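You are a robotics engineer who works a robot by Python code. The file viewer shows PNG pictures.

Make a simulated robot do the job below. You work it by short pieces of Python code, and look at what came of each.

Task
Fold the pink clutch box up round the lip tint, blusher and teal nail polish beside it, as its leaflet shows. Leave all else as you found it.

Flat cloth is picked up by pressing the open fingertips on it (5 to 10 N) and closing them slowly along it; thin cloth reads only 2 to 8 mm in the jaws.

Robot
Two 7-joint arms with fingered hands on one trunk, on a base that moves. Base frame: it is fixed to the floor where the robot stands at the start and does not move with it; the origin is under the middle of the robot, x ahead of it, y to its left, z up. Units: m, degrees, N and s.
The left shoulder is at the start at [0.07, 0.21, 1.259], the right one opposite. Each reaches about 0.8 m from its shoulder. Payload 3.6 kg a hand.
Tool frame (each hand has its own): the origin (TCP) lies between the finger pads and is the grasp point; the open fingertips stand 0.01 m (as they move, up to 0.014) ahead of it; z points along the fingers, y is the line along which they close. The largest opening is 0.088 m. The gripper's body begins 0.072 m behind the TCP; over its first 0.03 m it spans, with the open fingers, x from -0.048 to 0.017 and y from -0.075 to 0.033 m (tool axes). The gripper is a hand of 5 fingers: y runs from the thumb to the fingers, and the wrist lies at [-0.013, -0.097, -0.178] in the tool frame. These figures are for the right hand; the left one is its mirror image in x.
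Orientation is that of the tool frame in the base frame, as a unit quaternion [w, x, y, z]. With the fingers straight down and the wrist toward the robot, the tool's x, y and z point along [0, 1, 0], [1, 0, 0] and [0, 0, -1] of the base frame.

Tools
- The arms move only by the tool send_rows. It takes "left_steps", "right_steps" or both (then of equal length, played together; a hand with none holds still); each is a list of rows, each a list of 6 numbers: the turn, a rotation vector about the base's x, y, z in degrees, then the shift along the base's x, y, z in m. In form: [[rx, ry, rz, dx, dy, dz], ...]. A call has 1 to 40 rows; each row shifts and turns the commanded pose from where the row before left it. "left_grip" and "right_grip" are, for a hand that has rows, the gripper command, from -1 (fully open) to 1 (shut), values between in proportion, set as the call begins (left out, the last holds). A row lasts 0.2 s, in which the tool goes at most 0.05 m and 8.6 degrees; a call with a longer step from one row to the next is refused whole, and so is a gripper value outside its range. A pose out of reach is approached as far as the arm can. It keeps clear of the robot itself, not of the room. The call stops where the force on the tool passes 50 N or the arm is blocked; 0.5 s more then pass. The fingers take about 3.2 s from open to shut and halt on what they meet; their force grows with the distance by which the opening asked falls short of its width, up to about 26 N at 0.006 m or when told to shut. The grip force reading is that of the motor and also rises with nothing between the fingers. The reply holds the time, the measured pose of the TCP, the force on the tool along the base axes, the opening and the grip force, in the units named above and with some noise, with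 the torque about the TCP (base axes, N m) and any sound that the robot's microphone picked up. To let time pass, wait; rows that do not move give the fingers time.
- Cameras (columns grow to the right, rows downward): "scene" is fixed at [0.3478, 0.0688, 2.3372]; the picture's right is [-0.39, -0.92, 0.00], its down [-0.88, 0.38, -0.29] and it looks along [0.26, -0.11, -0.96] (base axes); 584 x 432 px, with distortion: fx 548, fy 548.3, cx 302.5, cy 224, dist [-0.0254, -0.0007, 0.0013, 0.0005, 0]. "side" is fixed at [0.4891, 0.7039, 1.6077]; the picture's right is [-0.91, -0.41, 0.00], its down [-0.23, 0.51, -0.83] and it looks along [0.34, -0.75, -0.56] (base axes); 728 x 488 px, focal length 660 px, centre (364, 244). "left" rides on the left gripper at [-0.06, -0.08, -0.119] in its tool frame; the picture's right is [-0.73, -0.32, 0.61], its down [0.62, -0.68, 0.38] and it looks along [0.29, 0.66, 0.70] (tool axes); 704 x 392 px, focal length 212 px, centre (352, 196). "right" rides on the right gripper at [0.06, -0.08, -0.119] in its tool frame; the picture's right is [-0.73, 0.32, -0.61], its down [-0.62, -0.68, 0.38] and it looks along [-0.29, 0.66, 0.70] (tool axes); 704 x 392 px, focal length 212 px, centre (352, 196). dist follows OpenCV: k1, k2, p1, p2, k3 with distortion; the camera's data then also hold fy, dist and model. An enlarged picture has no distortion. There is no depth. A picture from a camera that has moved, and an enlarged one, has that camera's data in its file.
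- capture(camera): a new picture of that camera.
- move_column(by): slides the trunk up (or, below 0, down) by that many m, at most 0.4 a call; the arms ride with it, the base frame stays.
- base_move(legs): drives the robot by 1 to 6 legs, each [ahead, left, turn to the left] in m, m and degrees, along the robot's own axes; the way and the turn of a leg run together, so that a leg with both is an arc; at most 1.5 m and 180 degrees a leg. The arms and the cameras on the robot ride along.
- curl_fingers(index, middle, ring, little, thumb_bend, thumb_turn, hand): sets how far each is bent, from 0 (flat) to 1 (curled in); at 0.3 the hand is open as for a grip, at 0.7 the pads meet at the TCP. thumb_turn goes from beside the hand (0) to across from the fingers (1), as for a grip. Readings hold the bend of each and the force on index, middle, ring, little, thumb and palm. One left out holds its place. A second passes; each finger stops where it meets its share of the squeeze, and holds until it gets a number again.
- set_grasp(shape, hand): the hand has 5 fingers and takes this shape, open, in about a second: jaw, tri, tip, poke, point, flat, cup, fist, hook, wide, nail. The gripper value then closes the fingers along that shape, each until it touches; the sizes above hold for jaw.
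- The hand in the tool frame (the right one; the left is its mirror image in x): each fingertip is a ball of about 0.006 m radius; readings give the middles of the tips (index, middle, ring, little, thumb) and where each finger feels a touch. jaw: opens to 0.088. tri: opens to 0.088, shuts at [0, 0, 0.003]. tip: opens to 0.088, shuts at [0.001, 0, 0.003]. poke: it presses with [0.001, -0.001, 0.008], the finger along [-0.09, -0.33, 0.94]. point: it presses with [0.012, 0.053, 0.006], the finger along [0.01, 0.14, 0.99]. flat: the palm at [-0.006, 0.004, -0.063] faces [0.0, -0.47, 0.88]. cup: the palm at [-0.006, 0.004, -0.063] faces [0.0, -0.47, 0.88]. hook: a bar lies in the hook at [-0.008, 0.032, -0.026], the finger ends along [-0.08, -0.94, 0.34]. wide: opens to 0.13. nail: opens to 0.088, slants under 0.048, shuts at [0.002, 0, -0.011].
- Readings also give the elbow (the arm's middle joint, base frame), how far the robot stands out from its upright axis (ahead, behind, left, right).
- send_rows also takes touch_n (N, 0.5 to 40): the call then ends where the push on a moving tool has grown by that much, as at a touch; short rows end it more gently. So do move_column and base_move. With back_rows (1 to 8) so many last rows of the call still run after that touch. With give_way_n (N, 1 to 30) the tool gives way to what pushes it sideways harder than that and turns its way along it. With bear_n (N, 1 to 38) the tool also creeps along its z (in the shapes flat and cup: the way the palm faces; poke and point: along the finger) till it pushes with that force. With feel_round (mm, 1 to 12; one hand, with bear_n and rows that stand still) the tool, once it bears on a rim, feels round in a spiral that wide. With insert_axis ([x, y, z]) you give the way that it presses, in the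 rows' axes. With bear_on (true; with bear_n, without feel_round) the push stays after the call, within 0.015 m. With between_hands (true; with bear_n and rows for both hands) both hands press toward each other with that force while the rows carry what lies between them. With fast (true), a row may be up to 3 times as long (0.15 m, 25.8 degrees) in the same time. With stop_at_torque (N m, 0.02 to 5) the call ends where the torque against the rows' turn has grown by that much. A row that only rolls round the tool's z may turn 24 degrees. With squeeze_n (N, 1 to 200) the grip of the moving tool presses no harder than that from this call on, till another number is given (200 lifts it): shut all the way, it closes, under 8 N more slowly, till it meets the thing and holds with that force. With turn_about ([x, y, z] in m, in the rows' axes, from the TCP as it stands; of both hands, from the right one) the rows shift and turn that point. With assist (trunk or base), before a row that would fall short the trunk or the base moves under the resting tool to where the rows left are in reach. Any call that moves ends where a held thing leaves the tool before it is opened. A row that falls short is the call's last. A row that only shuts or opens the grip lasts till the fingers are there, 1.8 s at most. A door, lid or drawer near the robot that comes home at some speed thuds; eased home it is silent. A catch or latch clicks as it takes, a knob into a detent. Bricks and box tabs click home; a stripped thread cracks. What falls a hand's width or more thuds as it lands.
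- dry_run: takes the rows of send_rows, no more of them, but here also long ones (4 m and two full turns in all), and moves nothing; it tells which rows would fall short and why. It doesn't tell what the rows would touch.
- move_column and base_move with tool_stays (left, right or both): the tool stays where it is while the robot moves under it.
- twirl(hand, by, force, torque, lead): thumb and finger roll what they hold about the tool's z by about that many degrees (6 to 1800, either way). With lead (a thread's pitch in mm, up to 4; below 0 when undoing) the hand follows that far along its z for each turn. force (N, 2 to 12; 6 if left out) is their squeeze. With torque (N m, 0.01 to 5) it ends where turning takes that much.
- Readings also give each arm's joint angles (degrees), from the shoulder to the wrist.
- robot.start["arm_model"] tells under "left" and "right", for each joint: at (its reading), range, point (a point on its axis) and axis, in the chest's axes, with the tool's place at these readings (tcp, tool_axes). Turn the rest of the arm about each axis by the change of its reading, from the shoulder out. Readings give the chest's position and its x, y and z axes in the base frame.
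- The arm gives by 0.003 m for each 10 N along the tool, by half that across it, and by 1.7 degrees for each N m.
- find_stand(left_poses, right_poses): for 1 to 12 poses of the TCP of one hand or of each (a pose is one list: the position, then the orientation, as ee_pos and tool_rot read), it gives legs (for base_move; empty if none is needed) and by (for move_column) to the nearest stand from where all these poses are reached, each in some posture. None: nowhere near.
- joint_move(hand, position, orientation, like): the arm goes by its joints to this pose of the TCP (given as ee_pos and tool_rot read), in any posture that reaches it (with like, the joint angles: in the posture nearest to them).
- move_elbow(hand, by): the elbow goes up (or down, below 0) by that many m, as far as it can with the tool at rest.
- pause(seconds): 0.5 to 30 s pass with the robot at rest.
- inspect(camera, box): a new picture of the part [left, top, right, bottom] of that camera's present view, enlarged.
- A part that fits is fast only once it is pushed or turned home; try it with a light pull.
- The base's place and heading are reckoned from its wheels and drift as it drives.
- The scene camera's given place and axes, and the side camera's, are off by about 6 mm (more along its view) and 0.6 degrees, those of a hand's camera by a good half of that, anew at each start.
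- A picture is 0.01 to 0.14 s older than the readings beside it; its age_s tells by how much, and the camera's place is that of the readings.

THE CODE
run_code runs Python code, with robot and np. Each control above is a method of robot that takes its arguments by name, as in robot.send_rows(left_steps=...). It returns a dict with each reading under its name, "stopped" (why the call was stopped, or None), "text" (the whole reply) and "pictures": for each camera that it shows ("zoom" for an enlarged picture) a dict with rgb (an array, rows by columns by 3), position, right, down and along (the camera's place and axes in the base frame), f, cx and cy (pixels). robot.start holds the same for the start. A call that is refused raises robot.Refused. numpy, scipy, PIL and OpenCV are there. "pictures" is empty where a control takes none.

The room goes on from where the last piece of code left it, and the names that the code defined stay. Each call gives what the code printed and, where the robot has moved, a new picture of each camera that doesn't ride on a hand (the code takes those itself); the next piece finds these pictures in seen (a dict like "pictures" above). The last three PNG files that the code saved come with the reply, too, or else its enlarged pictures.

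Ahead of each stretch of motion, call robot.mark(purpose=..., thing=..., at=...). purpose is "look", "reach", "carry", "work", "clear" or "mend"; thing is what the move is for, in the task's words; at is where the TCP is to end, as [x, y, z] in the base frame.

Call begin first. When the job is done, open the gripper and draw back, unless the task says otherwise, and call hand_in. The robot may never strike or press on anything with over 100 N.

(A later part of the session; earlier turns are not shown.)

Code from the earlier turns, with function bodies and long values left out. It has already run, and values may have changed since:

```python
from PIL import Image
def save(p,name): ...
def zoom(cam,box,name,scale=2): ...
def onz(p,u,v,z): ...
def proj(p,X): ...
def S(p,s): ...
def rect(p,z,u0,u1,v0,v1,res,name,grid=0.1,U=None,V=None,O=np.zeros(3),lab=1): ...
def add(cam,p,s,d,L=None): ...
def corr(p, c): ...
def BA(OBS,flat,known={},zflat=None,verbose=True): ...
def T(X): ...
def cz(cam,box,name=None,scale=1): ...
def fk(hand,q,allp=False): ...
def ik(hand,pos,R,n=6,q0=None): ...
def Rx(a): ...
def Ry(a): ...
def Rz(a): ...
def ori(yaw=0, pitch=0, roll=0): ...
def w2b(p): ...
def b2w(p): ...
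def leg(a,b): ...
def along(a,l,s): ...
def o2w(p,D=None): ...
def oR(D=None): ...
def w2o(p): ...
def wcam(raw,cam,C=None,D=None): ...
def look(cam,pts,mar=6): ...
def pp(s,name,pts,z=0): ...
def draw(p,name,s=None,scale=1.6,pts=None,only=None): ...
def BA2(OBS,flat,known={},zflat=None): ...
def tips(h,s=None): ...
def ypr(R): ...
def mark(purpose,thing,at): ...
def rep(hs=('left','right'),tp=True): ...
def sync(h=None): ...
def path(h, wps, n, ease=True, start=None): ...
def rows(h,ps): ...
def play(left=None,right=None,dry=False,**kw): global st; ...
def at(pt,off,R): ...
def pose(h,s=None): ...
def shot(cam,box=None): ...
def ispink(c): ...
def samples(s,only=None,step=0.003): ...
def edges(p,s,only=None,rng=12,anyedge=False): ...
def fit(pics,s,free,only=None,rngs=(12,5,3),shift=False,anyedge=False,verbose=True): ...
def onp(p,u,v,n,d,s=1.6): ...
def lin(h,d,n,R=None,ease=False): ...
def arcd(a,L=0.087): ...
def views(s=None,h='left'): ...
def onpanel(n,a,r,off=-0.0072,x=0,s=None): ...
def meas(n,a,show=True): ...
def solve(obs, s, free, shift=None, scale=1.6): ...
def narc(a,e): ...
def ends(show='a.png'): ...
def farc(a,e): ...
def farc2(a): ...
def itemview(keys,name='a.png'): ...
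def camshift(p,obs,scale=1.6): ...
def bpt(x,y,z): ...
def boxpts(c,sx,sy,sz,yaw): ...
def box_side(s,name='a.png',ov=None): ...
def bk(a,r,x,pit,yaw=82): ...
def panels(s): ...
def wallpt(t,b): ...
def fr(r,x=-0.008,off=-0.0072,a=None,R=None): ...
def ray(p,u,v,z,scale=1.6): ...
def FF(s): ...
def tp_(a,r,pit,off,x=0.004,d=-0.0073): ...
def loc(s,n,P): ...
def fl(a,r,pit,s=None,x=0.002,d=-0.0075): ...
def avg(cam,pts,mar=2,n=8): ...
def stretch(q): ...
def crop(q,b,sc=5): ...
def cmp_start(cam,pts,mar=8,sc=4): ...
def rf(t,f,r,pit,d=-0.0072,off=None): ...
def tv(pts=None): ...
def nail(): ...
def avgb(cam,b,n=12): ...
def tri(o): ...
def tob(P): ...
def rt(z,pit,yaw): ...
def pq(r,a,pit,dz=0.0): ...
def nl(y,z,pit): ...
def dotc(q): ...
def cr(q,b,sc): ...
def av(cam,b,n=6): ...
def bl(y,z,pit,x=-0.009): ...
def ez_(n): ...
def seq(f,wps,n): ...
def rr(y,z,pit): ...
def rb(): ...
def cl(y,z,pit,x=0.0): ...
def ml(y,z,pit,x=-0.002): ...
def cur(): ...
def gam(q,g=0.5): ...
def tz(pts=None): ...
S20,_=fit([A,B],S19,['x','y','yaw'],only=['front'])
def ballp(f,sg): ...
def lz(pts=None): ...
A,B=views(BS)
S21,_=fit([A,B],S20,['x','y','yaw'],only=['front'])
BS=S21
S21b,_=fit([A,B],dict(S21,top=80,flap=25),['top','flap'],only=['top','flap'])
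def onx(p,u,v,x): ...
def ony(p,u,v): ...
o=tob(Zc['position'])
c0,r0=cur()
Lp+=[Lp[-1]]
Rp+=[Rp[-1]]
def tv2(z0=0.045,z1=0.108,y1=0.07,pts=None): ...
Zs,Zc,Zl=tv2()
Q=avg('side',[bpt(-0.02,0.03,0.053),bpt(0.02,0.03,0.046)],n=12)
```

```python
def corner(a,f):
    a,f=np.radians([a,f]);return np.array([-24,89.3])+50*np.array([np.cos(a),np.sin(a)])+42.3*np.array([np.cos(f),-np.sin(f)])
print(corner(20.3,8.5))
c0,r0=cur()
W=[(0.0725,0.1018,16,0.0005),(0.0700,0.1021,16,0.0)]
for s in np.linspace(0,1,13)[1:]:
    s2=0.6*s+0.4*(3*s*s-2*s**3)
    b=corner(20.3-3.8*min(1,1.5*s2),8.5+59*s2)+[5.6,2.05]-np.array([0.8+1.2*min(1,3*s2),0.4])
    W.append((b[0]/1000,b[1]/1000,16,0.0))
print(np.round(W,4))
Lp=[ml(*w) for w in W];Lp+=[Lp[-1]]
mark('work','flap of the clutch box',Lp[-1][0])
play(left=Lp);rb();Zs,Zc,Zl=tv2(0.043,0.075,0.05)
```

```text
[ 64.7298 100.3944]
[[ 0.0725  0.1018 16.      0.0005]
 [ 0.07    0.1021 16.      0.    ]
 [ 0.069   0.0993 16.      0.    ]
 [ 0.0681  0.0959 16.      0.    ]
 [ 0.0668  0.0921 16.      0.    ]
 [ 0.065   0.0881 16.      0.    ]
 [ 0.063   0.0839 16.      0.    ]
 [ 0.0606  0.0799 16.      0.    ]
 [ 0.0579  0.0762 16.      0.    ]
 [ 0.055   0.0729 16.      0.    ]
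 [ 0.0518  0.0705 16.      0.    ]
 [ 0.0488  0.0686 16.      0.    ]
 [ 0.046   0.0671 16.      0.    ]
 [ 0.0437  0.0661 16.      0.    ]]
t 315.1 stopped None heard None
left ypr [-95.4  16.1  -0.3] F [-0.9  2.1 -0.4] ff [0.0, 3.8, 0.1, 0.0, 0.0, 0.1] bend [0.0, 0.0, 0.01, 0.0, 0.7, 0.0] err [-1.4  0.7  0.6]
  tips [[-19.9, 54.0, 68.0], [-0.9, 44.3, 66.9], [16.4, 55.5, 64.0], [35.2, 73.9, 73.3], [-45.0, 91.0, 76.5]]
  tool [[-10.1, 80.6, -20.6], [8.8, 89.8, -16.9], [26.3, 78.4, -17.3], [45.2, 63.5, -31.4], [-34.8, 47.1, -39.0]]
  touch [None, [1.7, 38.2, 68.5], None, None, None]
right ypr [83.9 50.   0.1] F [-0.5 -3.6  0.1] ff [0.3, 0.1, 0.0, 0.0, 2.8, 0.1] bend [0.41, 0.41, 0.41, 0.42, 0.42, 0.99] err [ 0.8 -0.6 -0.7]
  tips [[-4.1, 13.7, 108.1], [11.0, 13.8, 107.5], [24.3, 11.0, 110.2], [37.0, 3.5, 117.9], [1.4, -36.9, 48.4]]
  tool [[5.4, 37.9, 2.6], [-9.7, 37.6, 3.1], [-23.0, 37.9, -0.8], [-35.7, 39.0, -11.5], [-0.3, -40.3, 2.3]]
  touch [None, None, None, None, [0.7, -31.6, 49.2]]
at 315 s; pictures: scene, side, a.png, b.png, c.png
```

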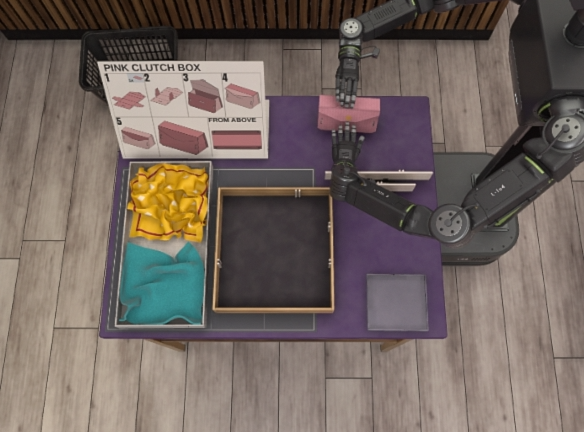

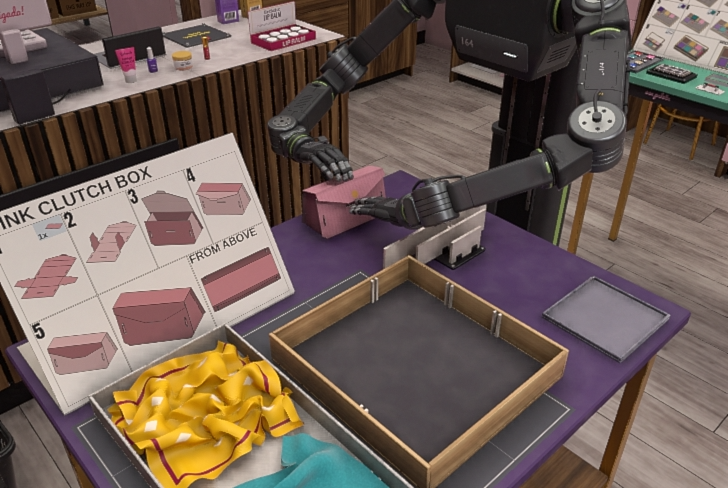

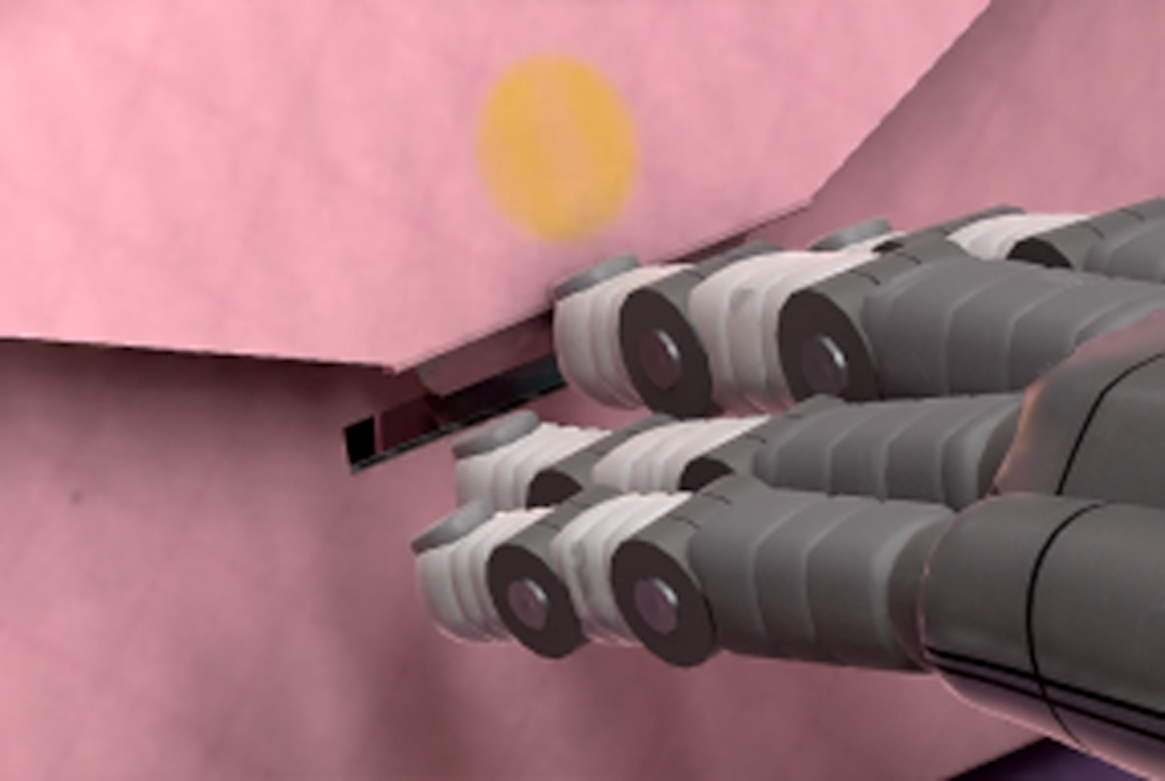

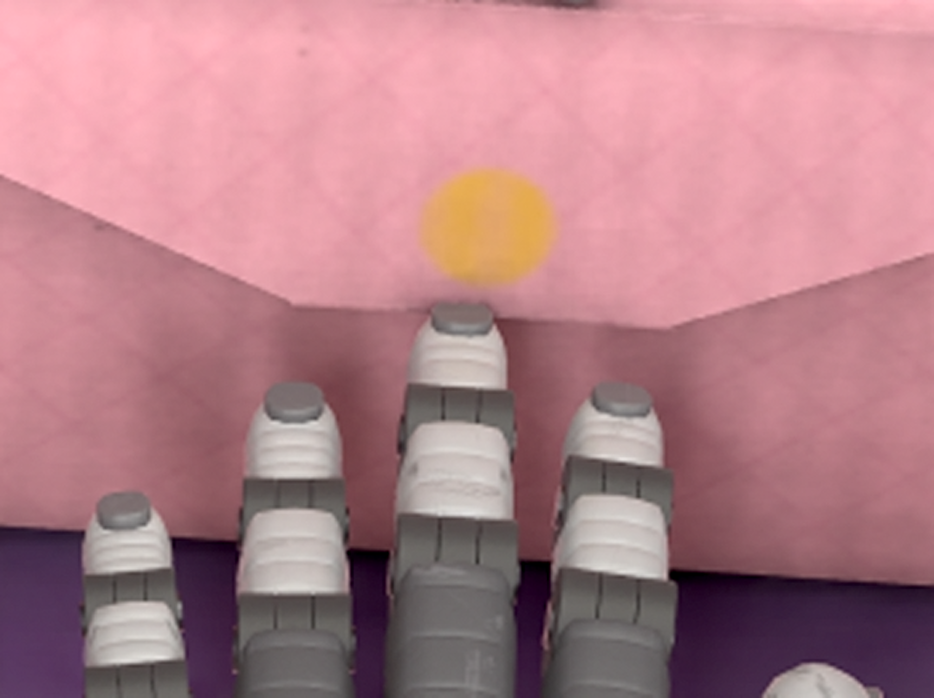

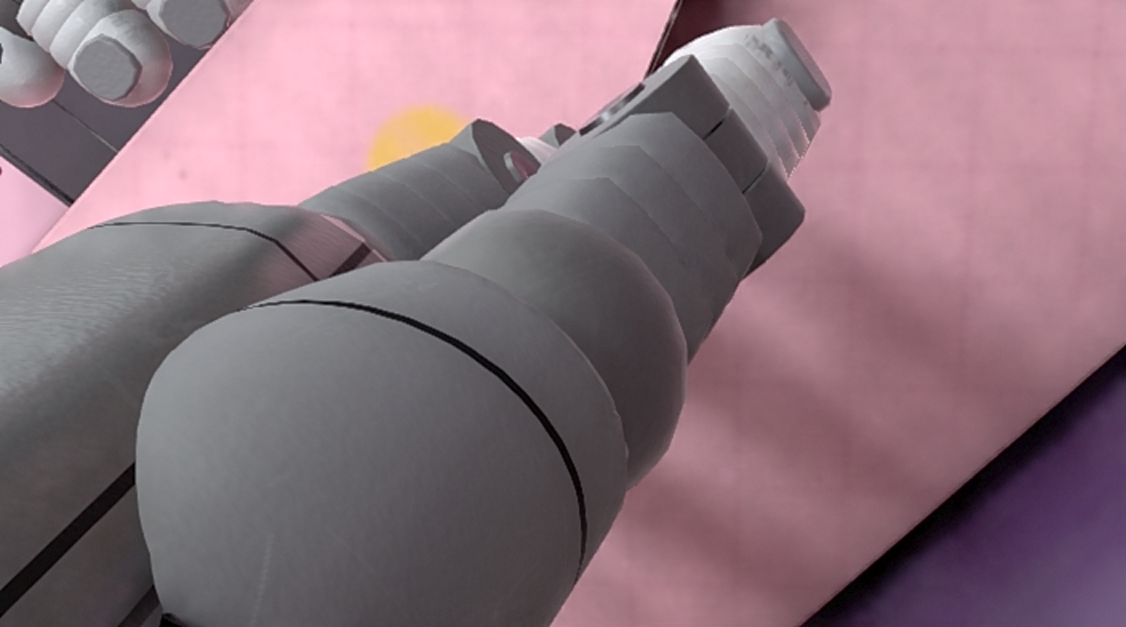

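```python
A,B=views(BS)
S22,_=fit([A,B],dict(S21,y=S21['y']-0.002),['x','y','yaw','tilt'],only=['front'])
S22b,_=fit([A,B],dict(S22,top=64,flap=82),['top','flap'],only=['top','flap'])
draw(A,'a.png',dict(S22b,tongue=63));draw(B,'b.png',dict(S22b,tongue=63))
for nm,(u1,v1),(u2,v2) in [('flap far',(393,369),(292,304)),('flap near',(810,203),(668,328))]:
    print(nm,np.round(tob(tri([(Zs,u1,v1),(Zc,u2,v2)]))*1000,1))
print('slot',onx(Zs,344,429,0.0165),onx(Zs,351,475,0.0165),'tip',onx(Zs,438,397,0.0105))
for poly in panels(S22b)['front'][3]: print(np.round([tob(p)*1000 for p in pp(S22b,'front',poly)],1).tolist())
print(np.round([tob(p)*1000 for p in pp(S22b,'top',panels(S22b)['top'][2])],1).tolist())
Image.fromarray(crop(Zs,(320,280,600,490),7)).save('c.png')
```

```text
n [47, 79] med 0.4 {'x': 0.0144, 'y': -0.0074, 'yaw': -5.1307, 'tilt': -2.7965} shift []
n [61, 38] med 0.41 {'top': 68.0543, 'flap': 70.6506} shift []
flap far [20.6 38.8 68.2]
flap near [-23.3  38.1  68.2]
slot [16.5 26.  54.8] [16.5 26.9 50.8] tip [10.5 31.2 58.2]
[[72.1, 31.3, 31.3], [76.1, 31.4, 31.3], [76.2, 26.1, 54.5], [72.2, 26.0, 54.5]]
[[-77.9, 29.1, 31.3], [-73.9, 29.2, 31.3], [-73.8, 23.9, 54.5], [-77.8, 23.9, 54.5]]
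[[-18.3, 25.6, 50.8], [16.7, 26.1, 50.8], [16.7, 25.2, 54.7], [-18.3, 24.7, 54.7]]
[[84.9, -27.9, 89.6], [-85.0, -30.3, 89.6], [-85.7, 15.0, 102.0], [84.3, 17.5, 102.0]]
at 315 s; pictures: a.png, b.png, c.png
```

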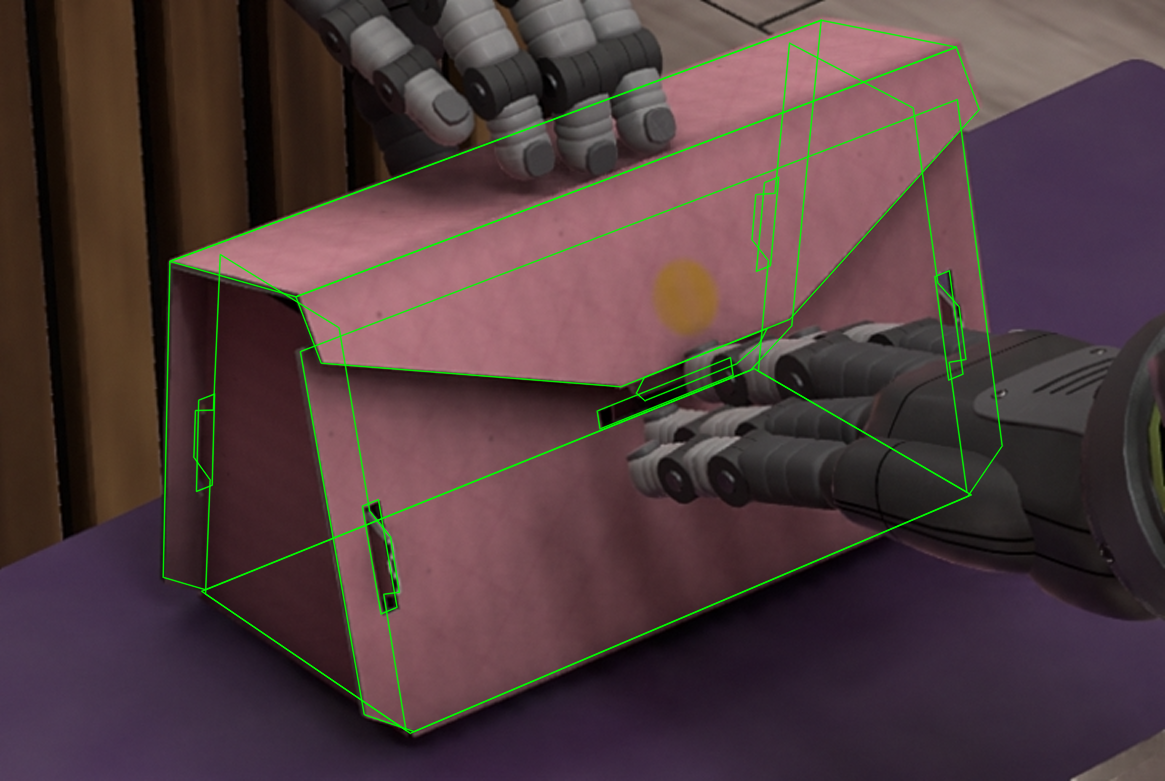

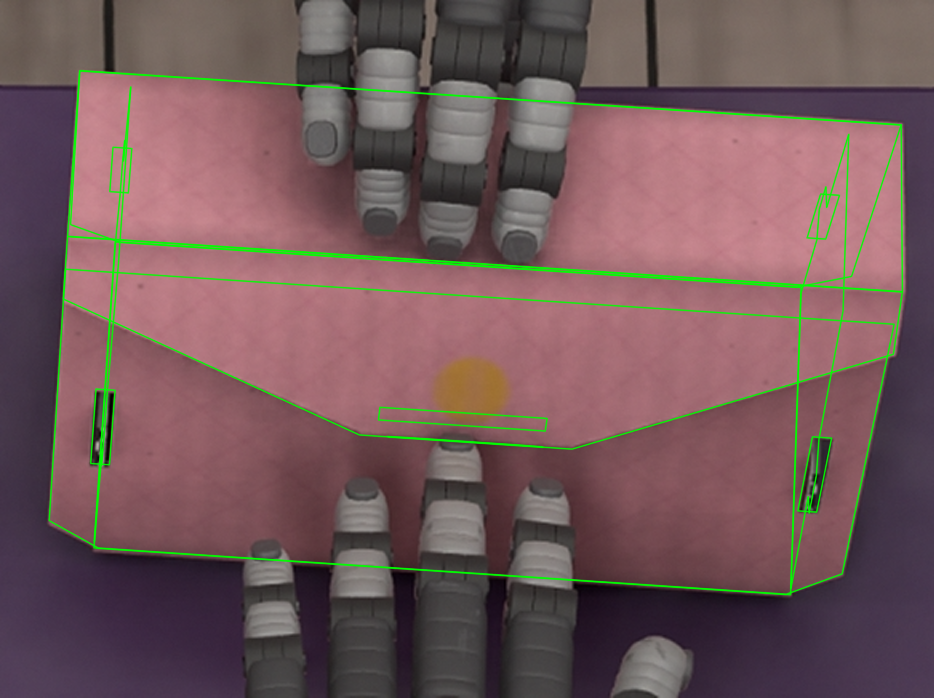

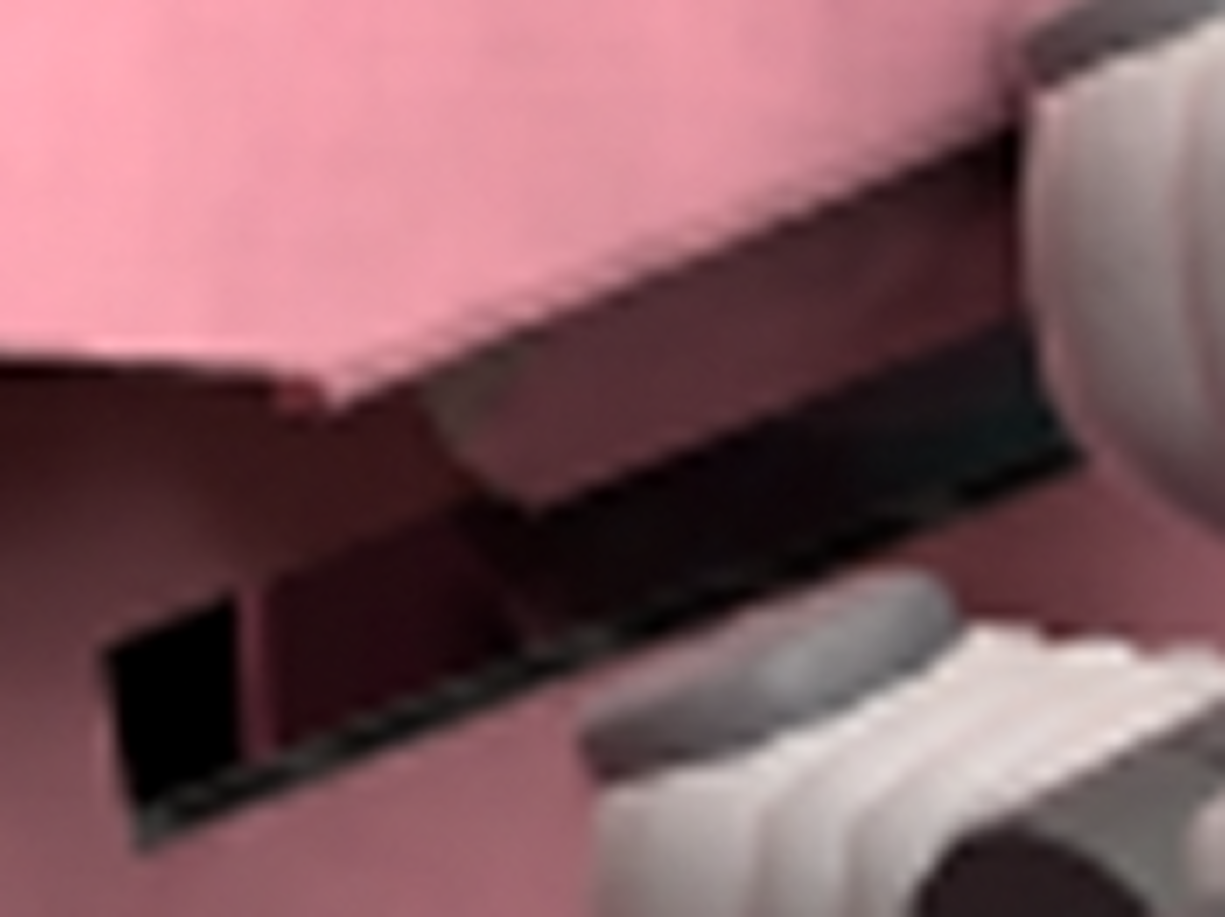

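```python
c0,r0=cur()
Lp=seq(ml,[c0,(0.0437,0.0595,16,0),(0.0408,0.0545,16,0)],7);Lp+=[Lp[-1]]
Rp=seq(rr,[r0,(-0.0351,0.045,48.5)],7);Rp+=[Rp[-1]]
mark('work','tongue into the slot of the clutch box',Lp[-1][0])
play(left=Lp,right=Rp);rb();Zs,Zc,Zl=tv2(0.043,0.065,0.042)
```

```text
t 317.2 stopped None heard None
left ypr [-95.4  16.1  -0.3] F [-0.6  1.4 -0.5] ff [0.0, 2.2, 0.0, 0.0, 0.0, 0.1] bend [0.0, 0.0, 0.02, 0.0, 0.7, 0.0] err [-0.9  0.7 -0.9]
  tips [[-19.4, 51.0, 54.9], [-0.6, 41.2, 52.1], [18.0, 51.9, 49.5], [35.8, 70.9, 60.2], [-44.4, 88.0, 63.4]]
  tool [[-10.1, 80.6, -20.6], [8.6, 89.4, -15.3], [27.3, 78.6, -15.8], [45.2, 63.5, -31.4], [-34.8, 47.1, -39.0]]
  touch [None, [2.1, 35.3, 54.7], None, None, None]
right ypr [83.8 48.1  0.1] F [-0.7 -2.5  1.7] ff [0.0, 0.0, 0.1, 0.1, 2.4, 0.1] bend [0.41, 0.41, 0.41, 0.42, 0.41, 0.99] err [ 0.4 -0.5 -0.1]
  tips [[-4.4, 15.0, 102.1], [10.7, 15.1, 101.5], [24.0, 12.4, 104.4], [36.7, 5.1, 112.3], [1.4, -35.7, 45.5]]
  tool [[5.4, 37.9, 2.6], [-9.7, 37.6, 3.1], [-23.0, 37.9, -0.8], [-35.7, 39.0, -11.5], [-0.7, -38.1, 2.6]]
  touch [None, None, None, None, [0.8, -30.4, 45.3]]
at 317 s; pictures: scene, side, a.png, b.png, c.png
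```

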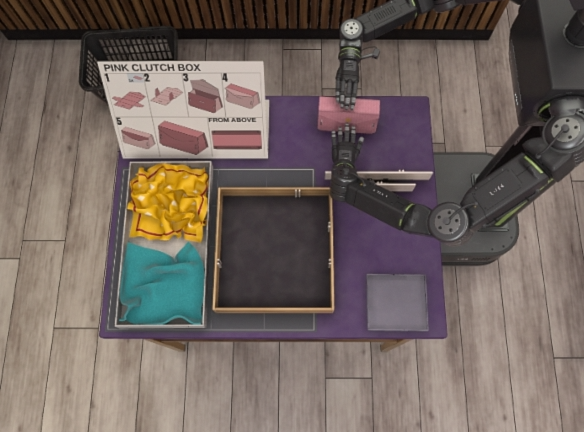

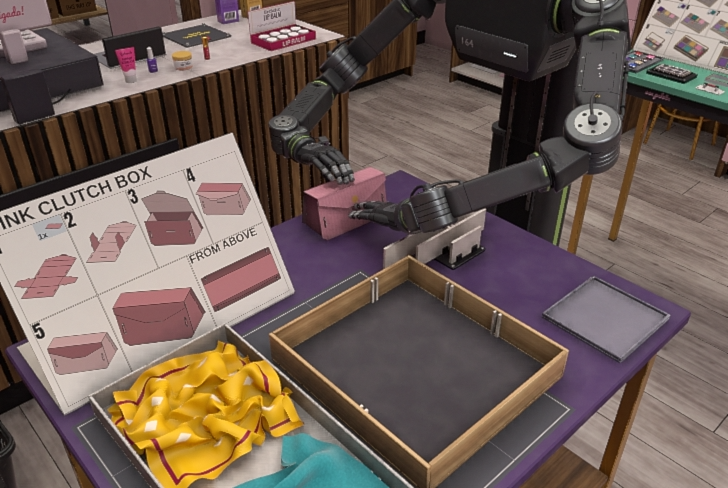

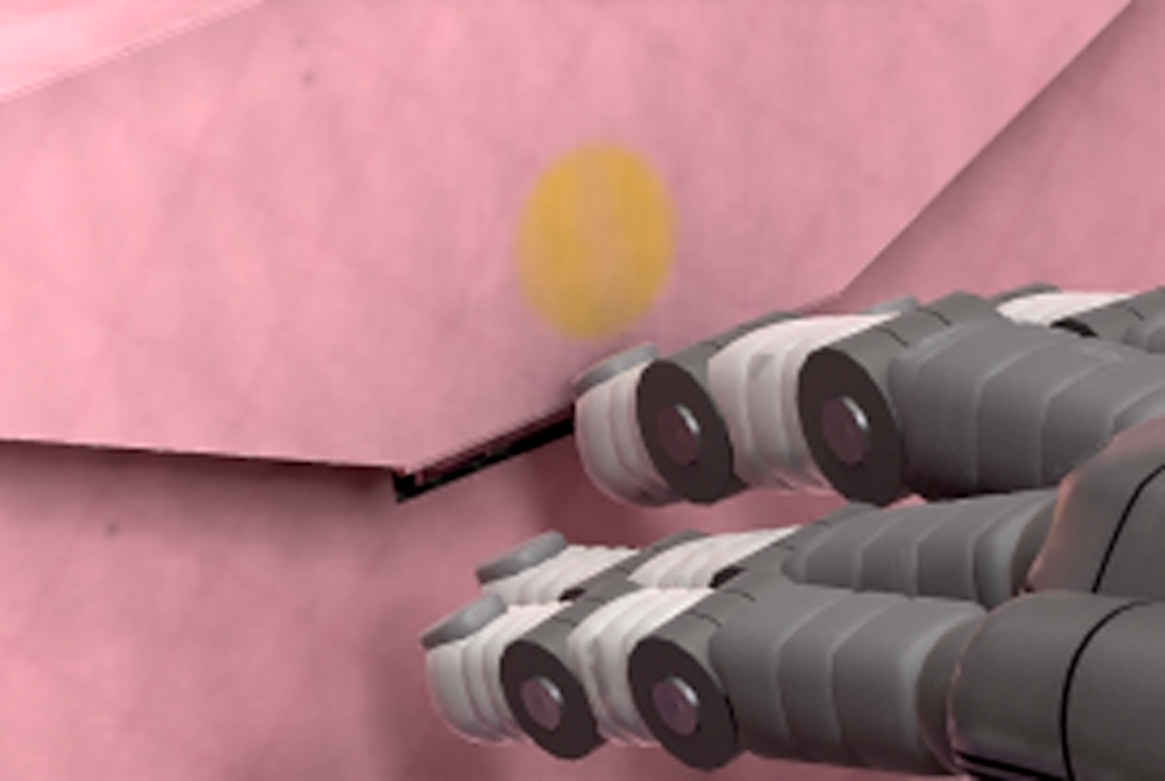

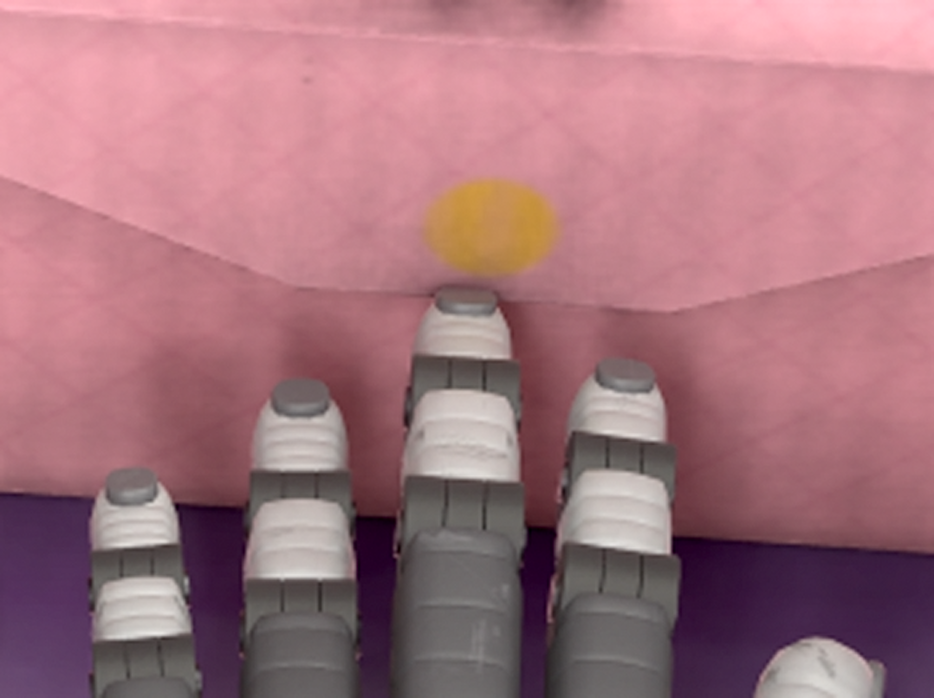

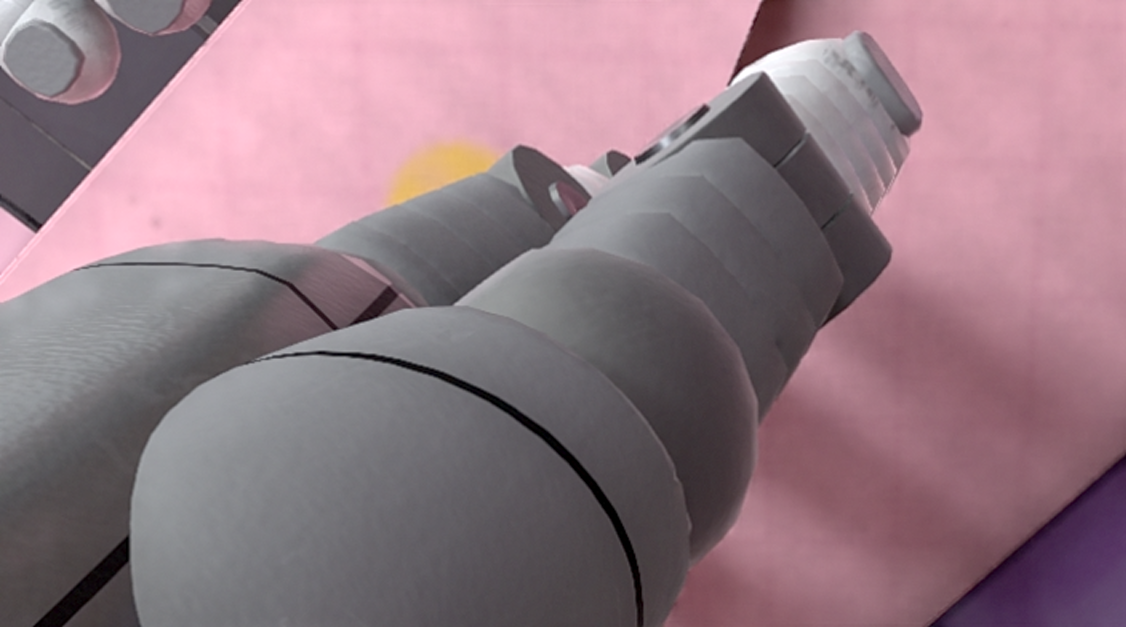

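```python
A,B=views(BS)
S23,_=fit([A,B],dict(S22,tilt=-0.5),['x','y','yaw','tilt'],only=['front'])
S23b,_=fit([A,B],dict(S23,top=74,flap=76),['top','flap'],only=['top','flap'])
for nm,(u1,v1),(u2,v2) in [('flap far',(407,470),(297,287)),('flap near',(840,295),(675,311))]:
    print(nm,np.round(tob(tri([(Zs,u1,v1),(Zc,u2,v2)]))*1000,1))
print('slot low',onx(Zs,396,503,0.016))
print(np.round([tob(p)*1000 for p in pp(S23b,'front',panels(S23b)['front'][3][2])],1).tolist())
Q=avg('side',[bpt(0.024,0.036,0.056),bpt(0.024,0.03,0.046),bpt(0.0,0.034,0.05)],n=20);draw(gam(Q,0.5),'a.png')
```

```text
n [52, 81] med 0.48 {'x': 0.0144, 'y': -0.0071, 'yaw': -5.2511, 'tilt': 0.0} shift []
n [43, 38] med 0.76 {'top': 74.7356, 'flap': 74.1452} shift []
flap far [20.7 36.5 55.4]
flap near [-23.7  35.2  54.9]
slot low [16.  28.6 46.8]
[[-18.3, 28.2, 47.5], [16.7, 28.7, 47.5], [16.7, 28.0, 51.5], [-18.3, 27.5, 51.5]]
at 317 s; pictures: a.png
```

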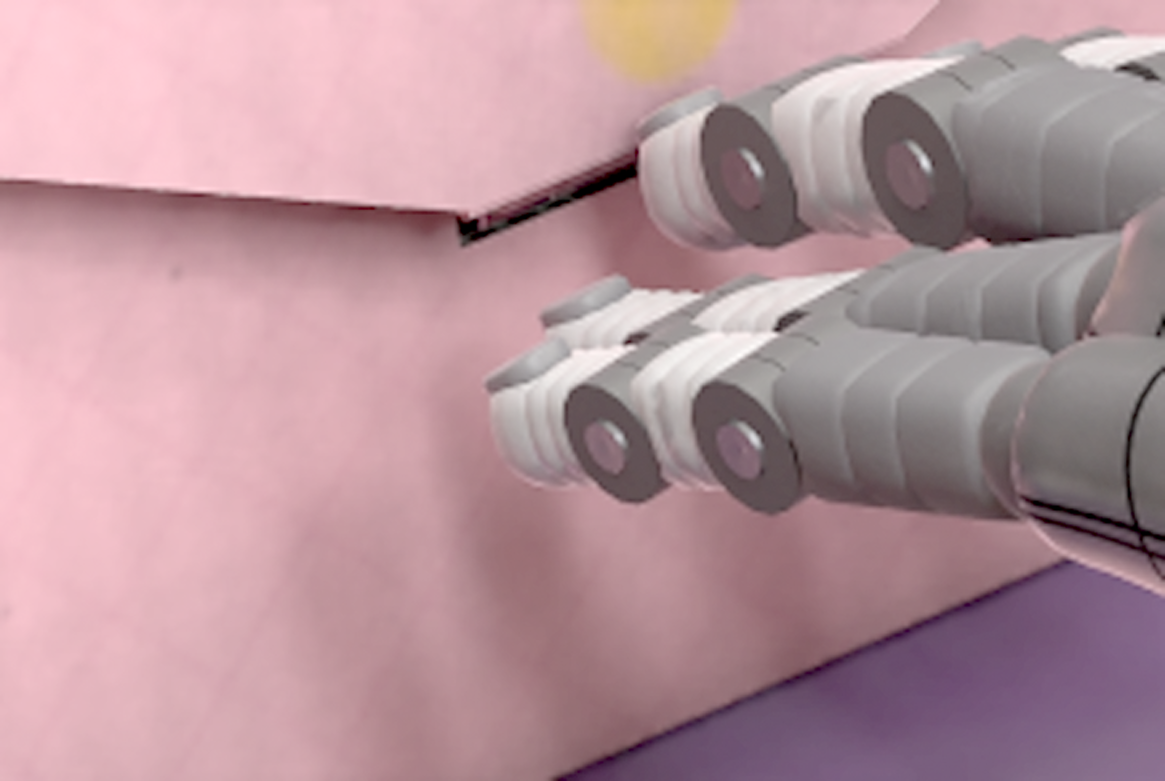

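```python
c0,r0=cur()
Lp=seq(ml,[c0,(0.0394,0.0538,16,0),(0.0390,0.0520,16,0)],7);Lp+=[Lp[-1]]
Rp=seq(rr,[r0,(-0.0354,0.0425,48.2),(-0.0363,0.0335,47)],7);Rp+=[Rp[-1]]
mark('work','tongue into the slot of the clutch box',Lp[-1][0])
play(left=Lp,right=Rp);rb();Zs,Zc,Zl=tv2(0.043,0.065,0.042)
```

```text
t 319.4 stopped None heard None
left ypr [-95.4  15.8  -0.1] F [ 0.3  2.3 -2.5] ff [0.1, 3.5, 0.0, 0.0, 0.1, 0.0] bend [0.0, 0.0, 0.01, 0.0, 0.7, 0.0] err [-0.   2.8 -1.6]
  tips [[-18.7, 51.1, 51.3], [1.1, 41.9, 46.9], [18.2, 51.3, 46.8], [36.4, 71.0, 56.9], [-43.7, 88.1, 59.9]]
  tool [[-10.1, 80.6, -20.6], [9.6, 88.4, -13.9], [26.8, 79.5, -16.4], [45.2, 63.5, -31.4], [-34.8, 47.1, -39.0]]
  touch [None, [-3.1, 36.2, 49.7], None, None, None]
right ypr [83.9 47.4  0. ] F [ 0.2 -1.8  8.6] ff [3.6, 3.8, 0.3, 0.0, 1.3, 0.0] bend [0.39, 0.39, 0.41, 0.42, 0.42, 0.99] err [ 1.  -1.3  3.6]
  tips [[-3.2, 16.1, 94.8], [10.7, 16.3, 94.8], [24.7, 13.3, 95.8], [37.1, 4.4, 103.6], [1.4, -39.0, 37.2]]
  tool [[4.7, 40.3, 3.0], [-9.2, 40.5, 3.2], [-23.2, 39.3, 0.3], [-35.7, 39.0, -11.5], [-0.1, -39.3, 1.4]]
  touch [[-2.6, 16.1, 90.1], [11.5, 15.9, 90.1], None, None, [0.2, -33.3, 36.5]]
at 319 s; pictures: scene, side, a.png, b.png, c.png
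```

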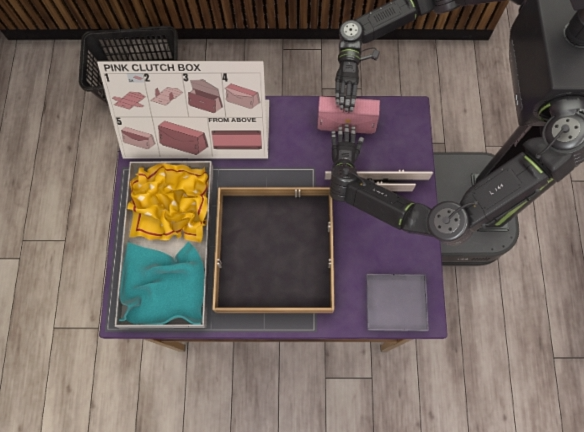

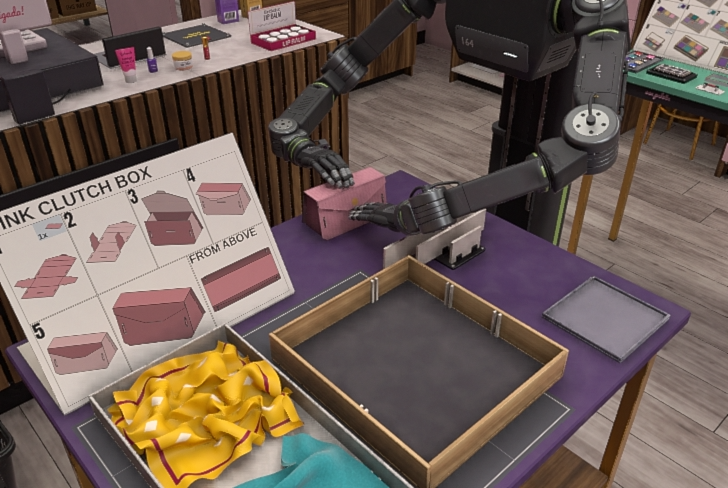

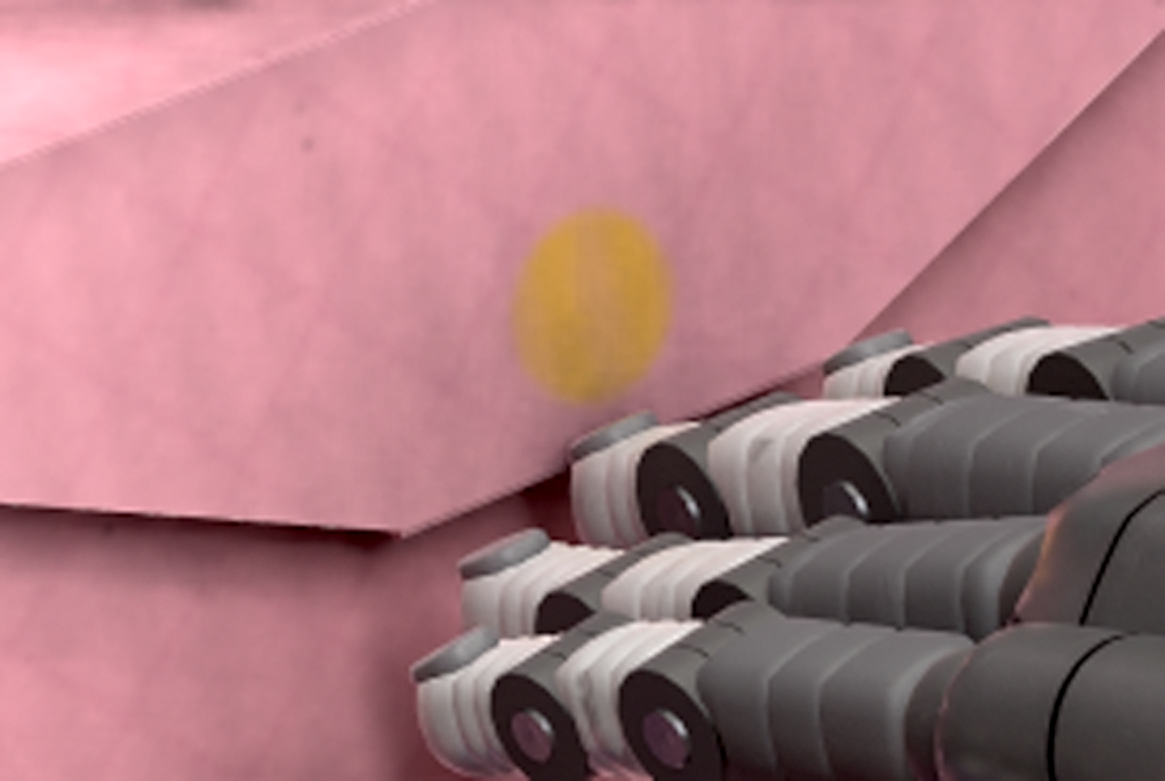

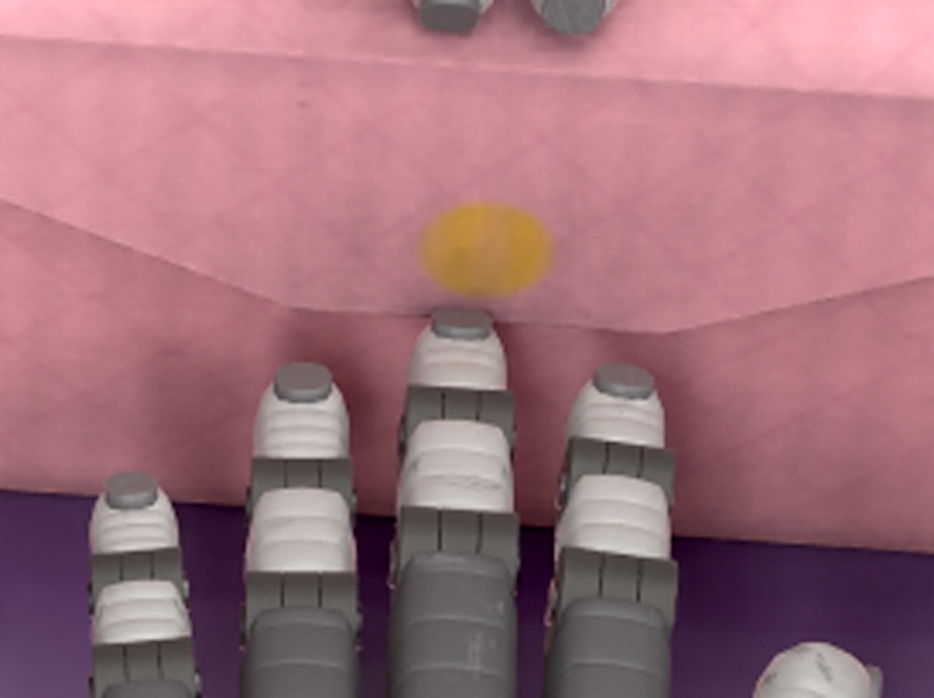

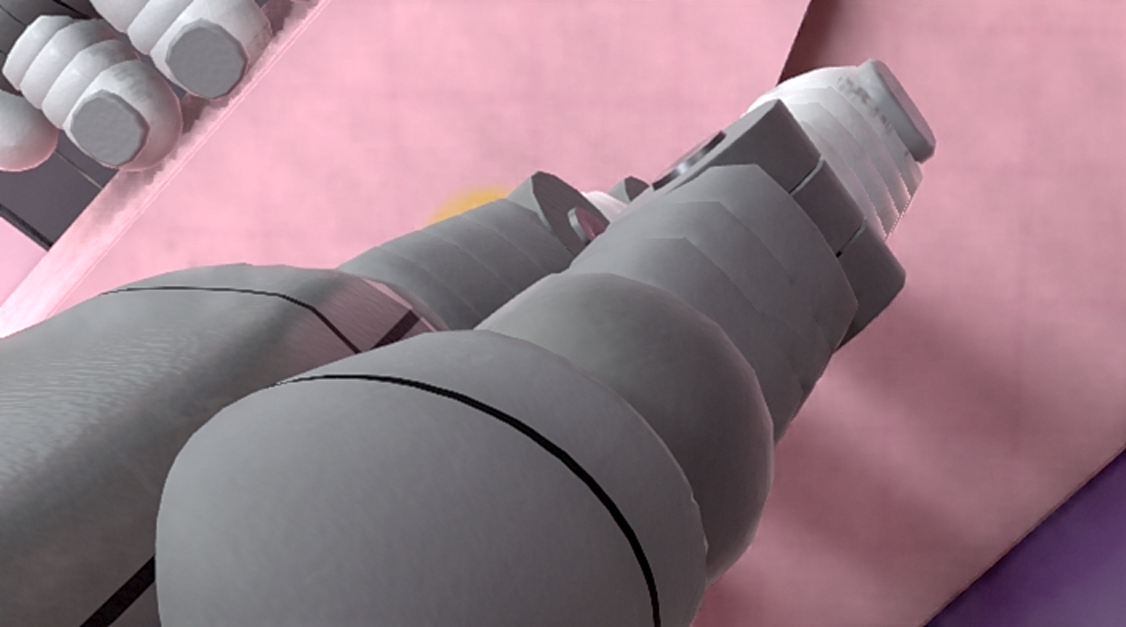

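```python
c0,r0=cur()
Lp=seq(ml,[c0,(0.0326,0.0512,16,0)],6);Lp+=[Lp[-1]]
mark('work','tongue into the slot of the clutch box',Lp[-1][0])
play(left=Lp);rb();Zs,Zc,Zl=tv2(0.043,0.065,0.042)
```

```text
t 321.5 stopped None heard click
left ypr [-95.4  15.8  -0.2] F [-0.4  4.5 -4.3] ff [0.0, 6.7, 0.0, 0.0, 0.1, 0.1] bend [0.0, 0.03, 0.02, 0.0, 0.7, 0.0] err [ 1.   2.1 -0.7]
  tips [[-17.6, 43.9, 51.3], [1.6, 36.8, 49.6], [19.6, 44.7, 47.2], [37.5, 63.8, 56.8], [-42.6, 80.9, 60.0]]
  tool [[-10.1, 80.6, -20.6], [9.1, 87.2, -17.0], [27.2, 79.1, -16.9], [45.2, 63.5, -31.4], [-34.8, 47.1, -39.0]]
  touch [None, [5.0, 30.2, 49.7], None, None, None]
right ypr [83.9 47.5 -0. ] F [ 0.8 -2.8 11.4] ff [4.6, 6.4, 0.0, 0.0, 3.8, 0.0] bend [0.41, 0.4, 0.42, 0.42, 0.39, 0.99] err [ 0.5 -1.   4.5]
  tips [[-4.0, 14.8, 93.7], [9.7, 15.2, 93.4], [23.9, 12.4, 96.3], [36.7, 4.7, 104.6], [0.9, -37.4, 37.7]]
  tool [[5.0, 37.7, 3.2], [-8.7, 37.8, 3.7], [-22.9, 38.1, -0.3], [-35.7, 39.0, -11.5], [0.0, -38.8, 2.6]]
  touch [[-3.9, 15.3, 89.8], [10.8, 18.3, 89.8], None, None, [0.7, -32.9, 36.2]]
at 321 s; pictures: scene, side, a.png, b.png, c.png
```

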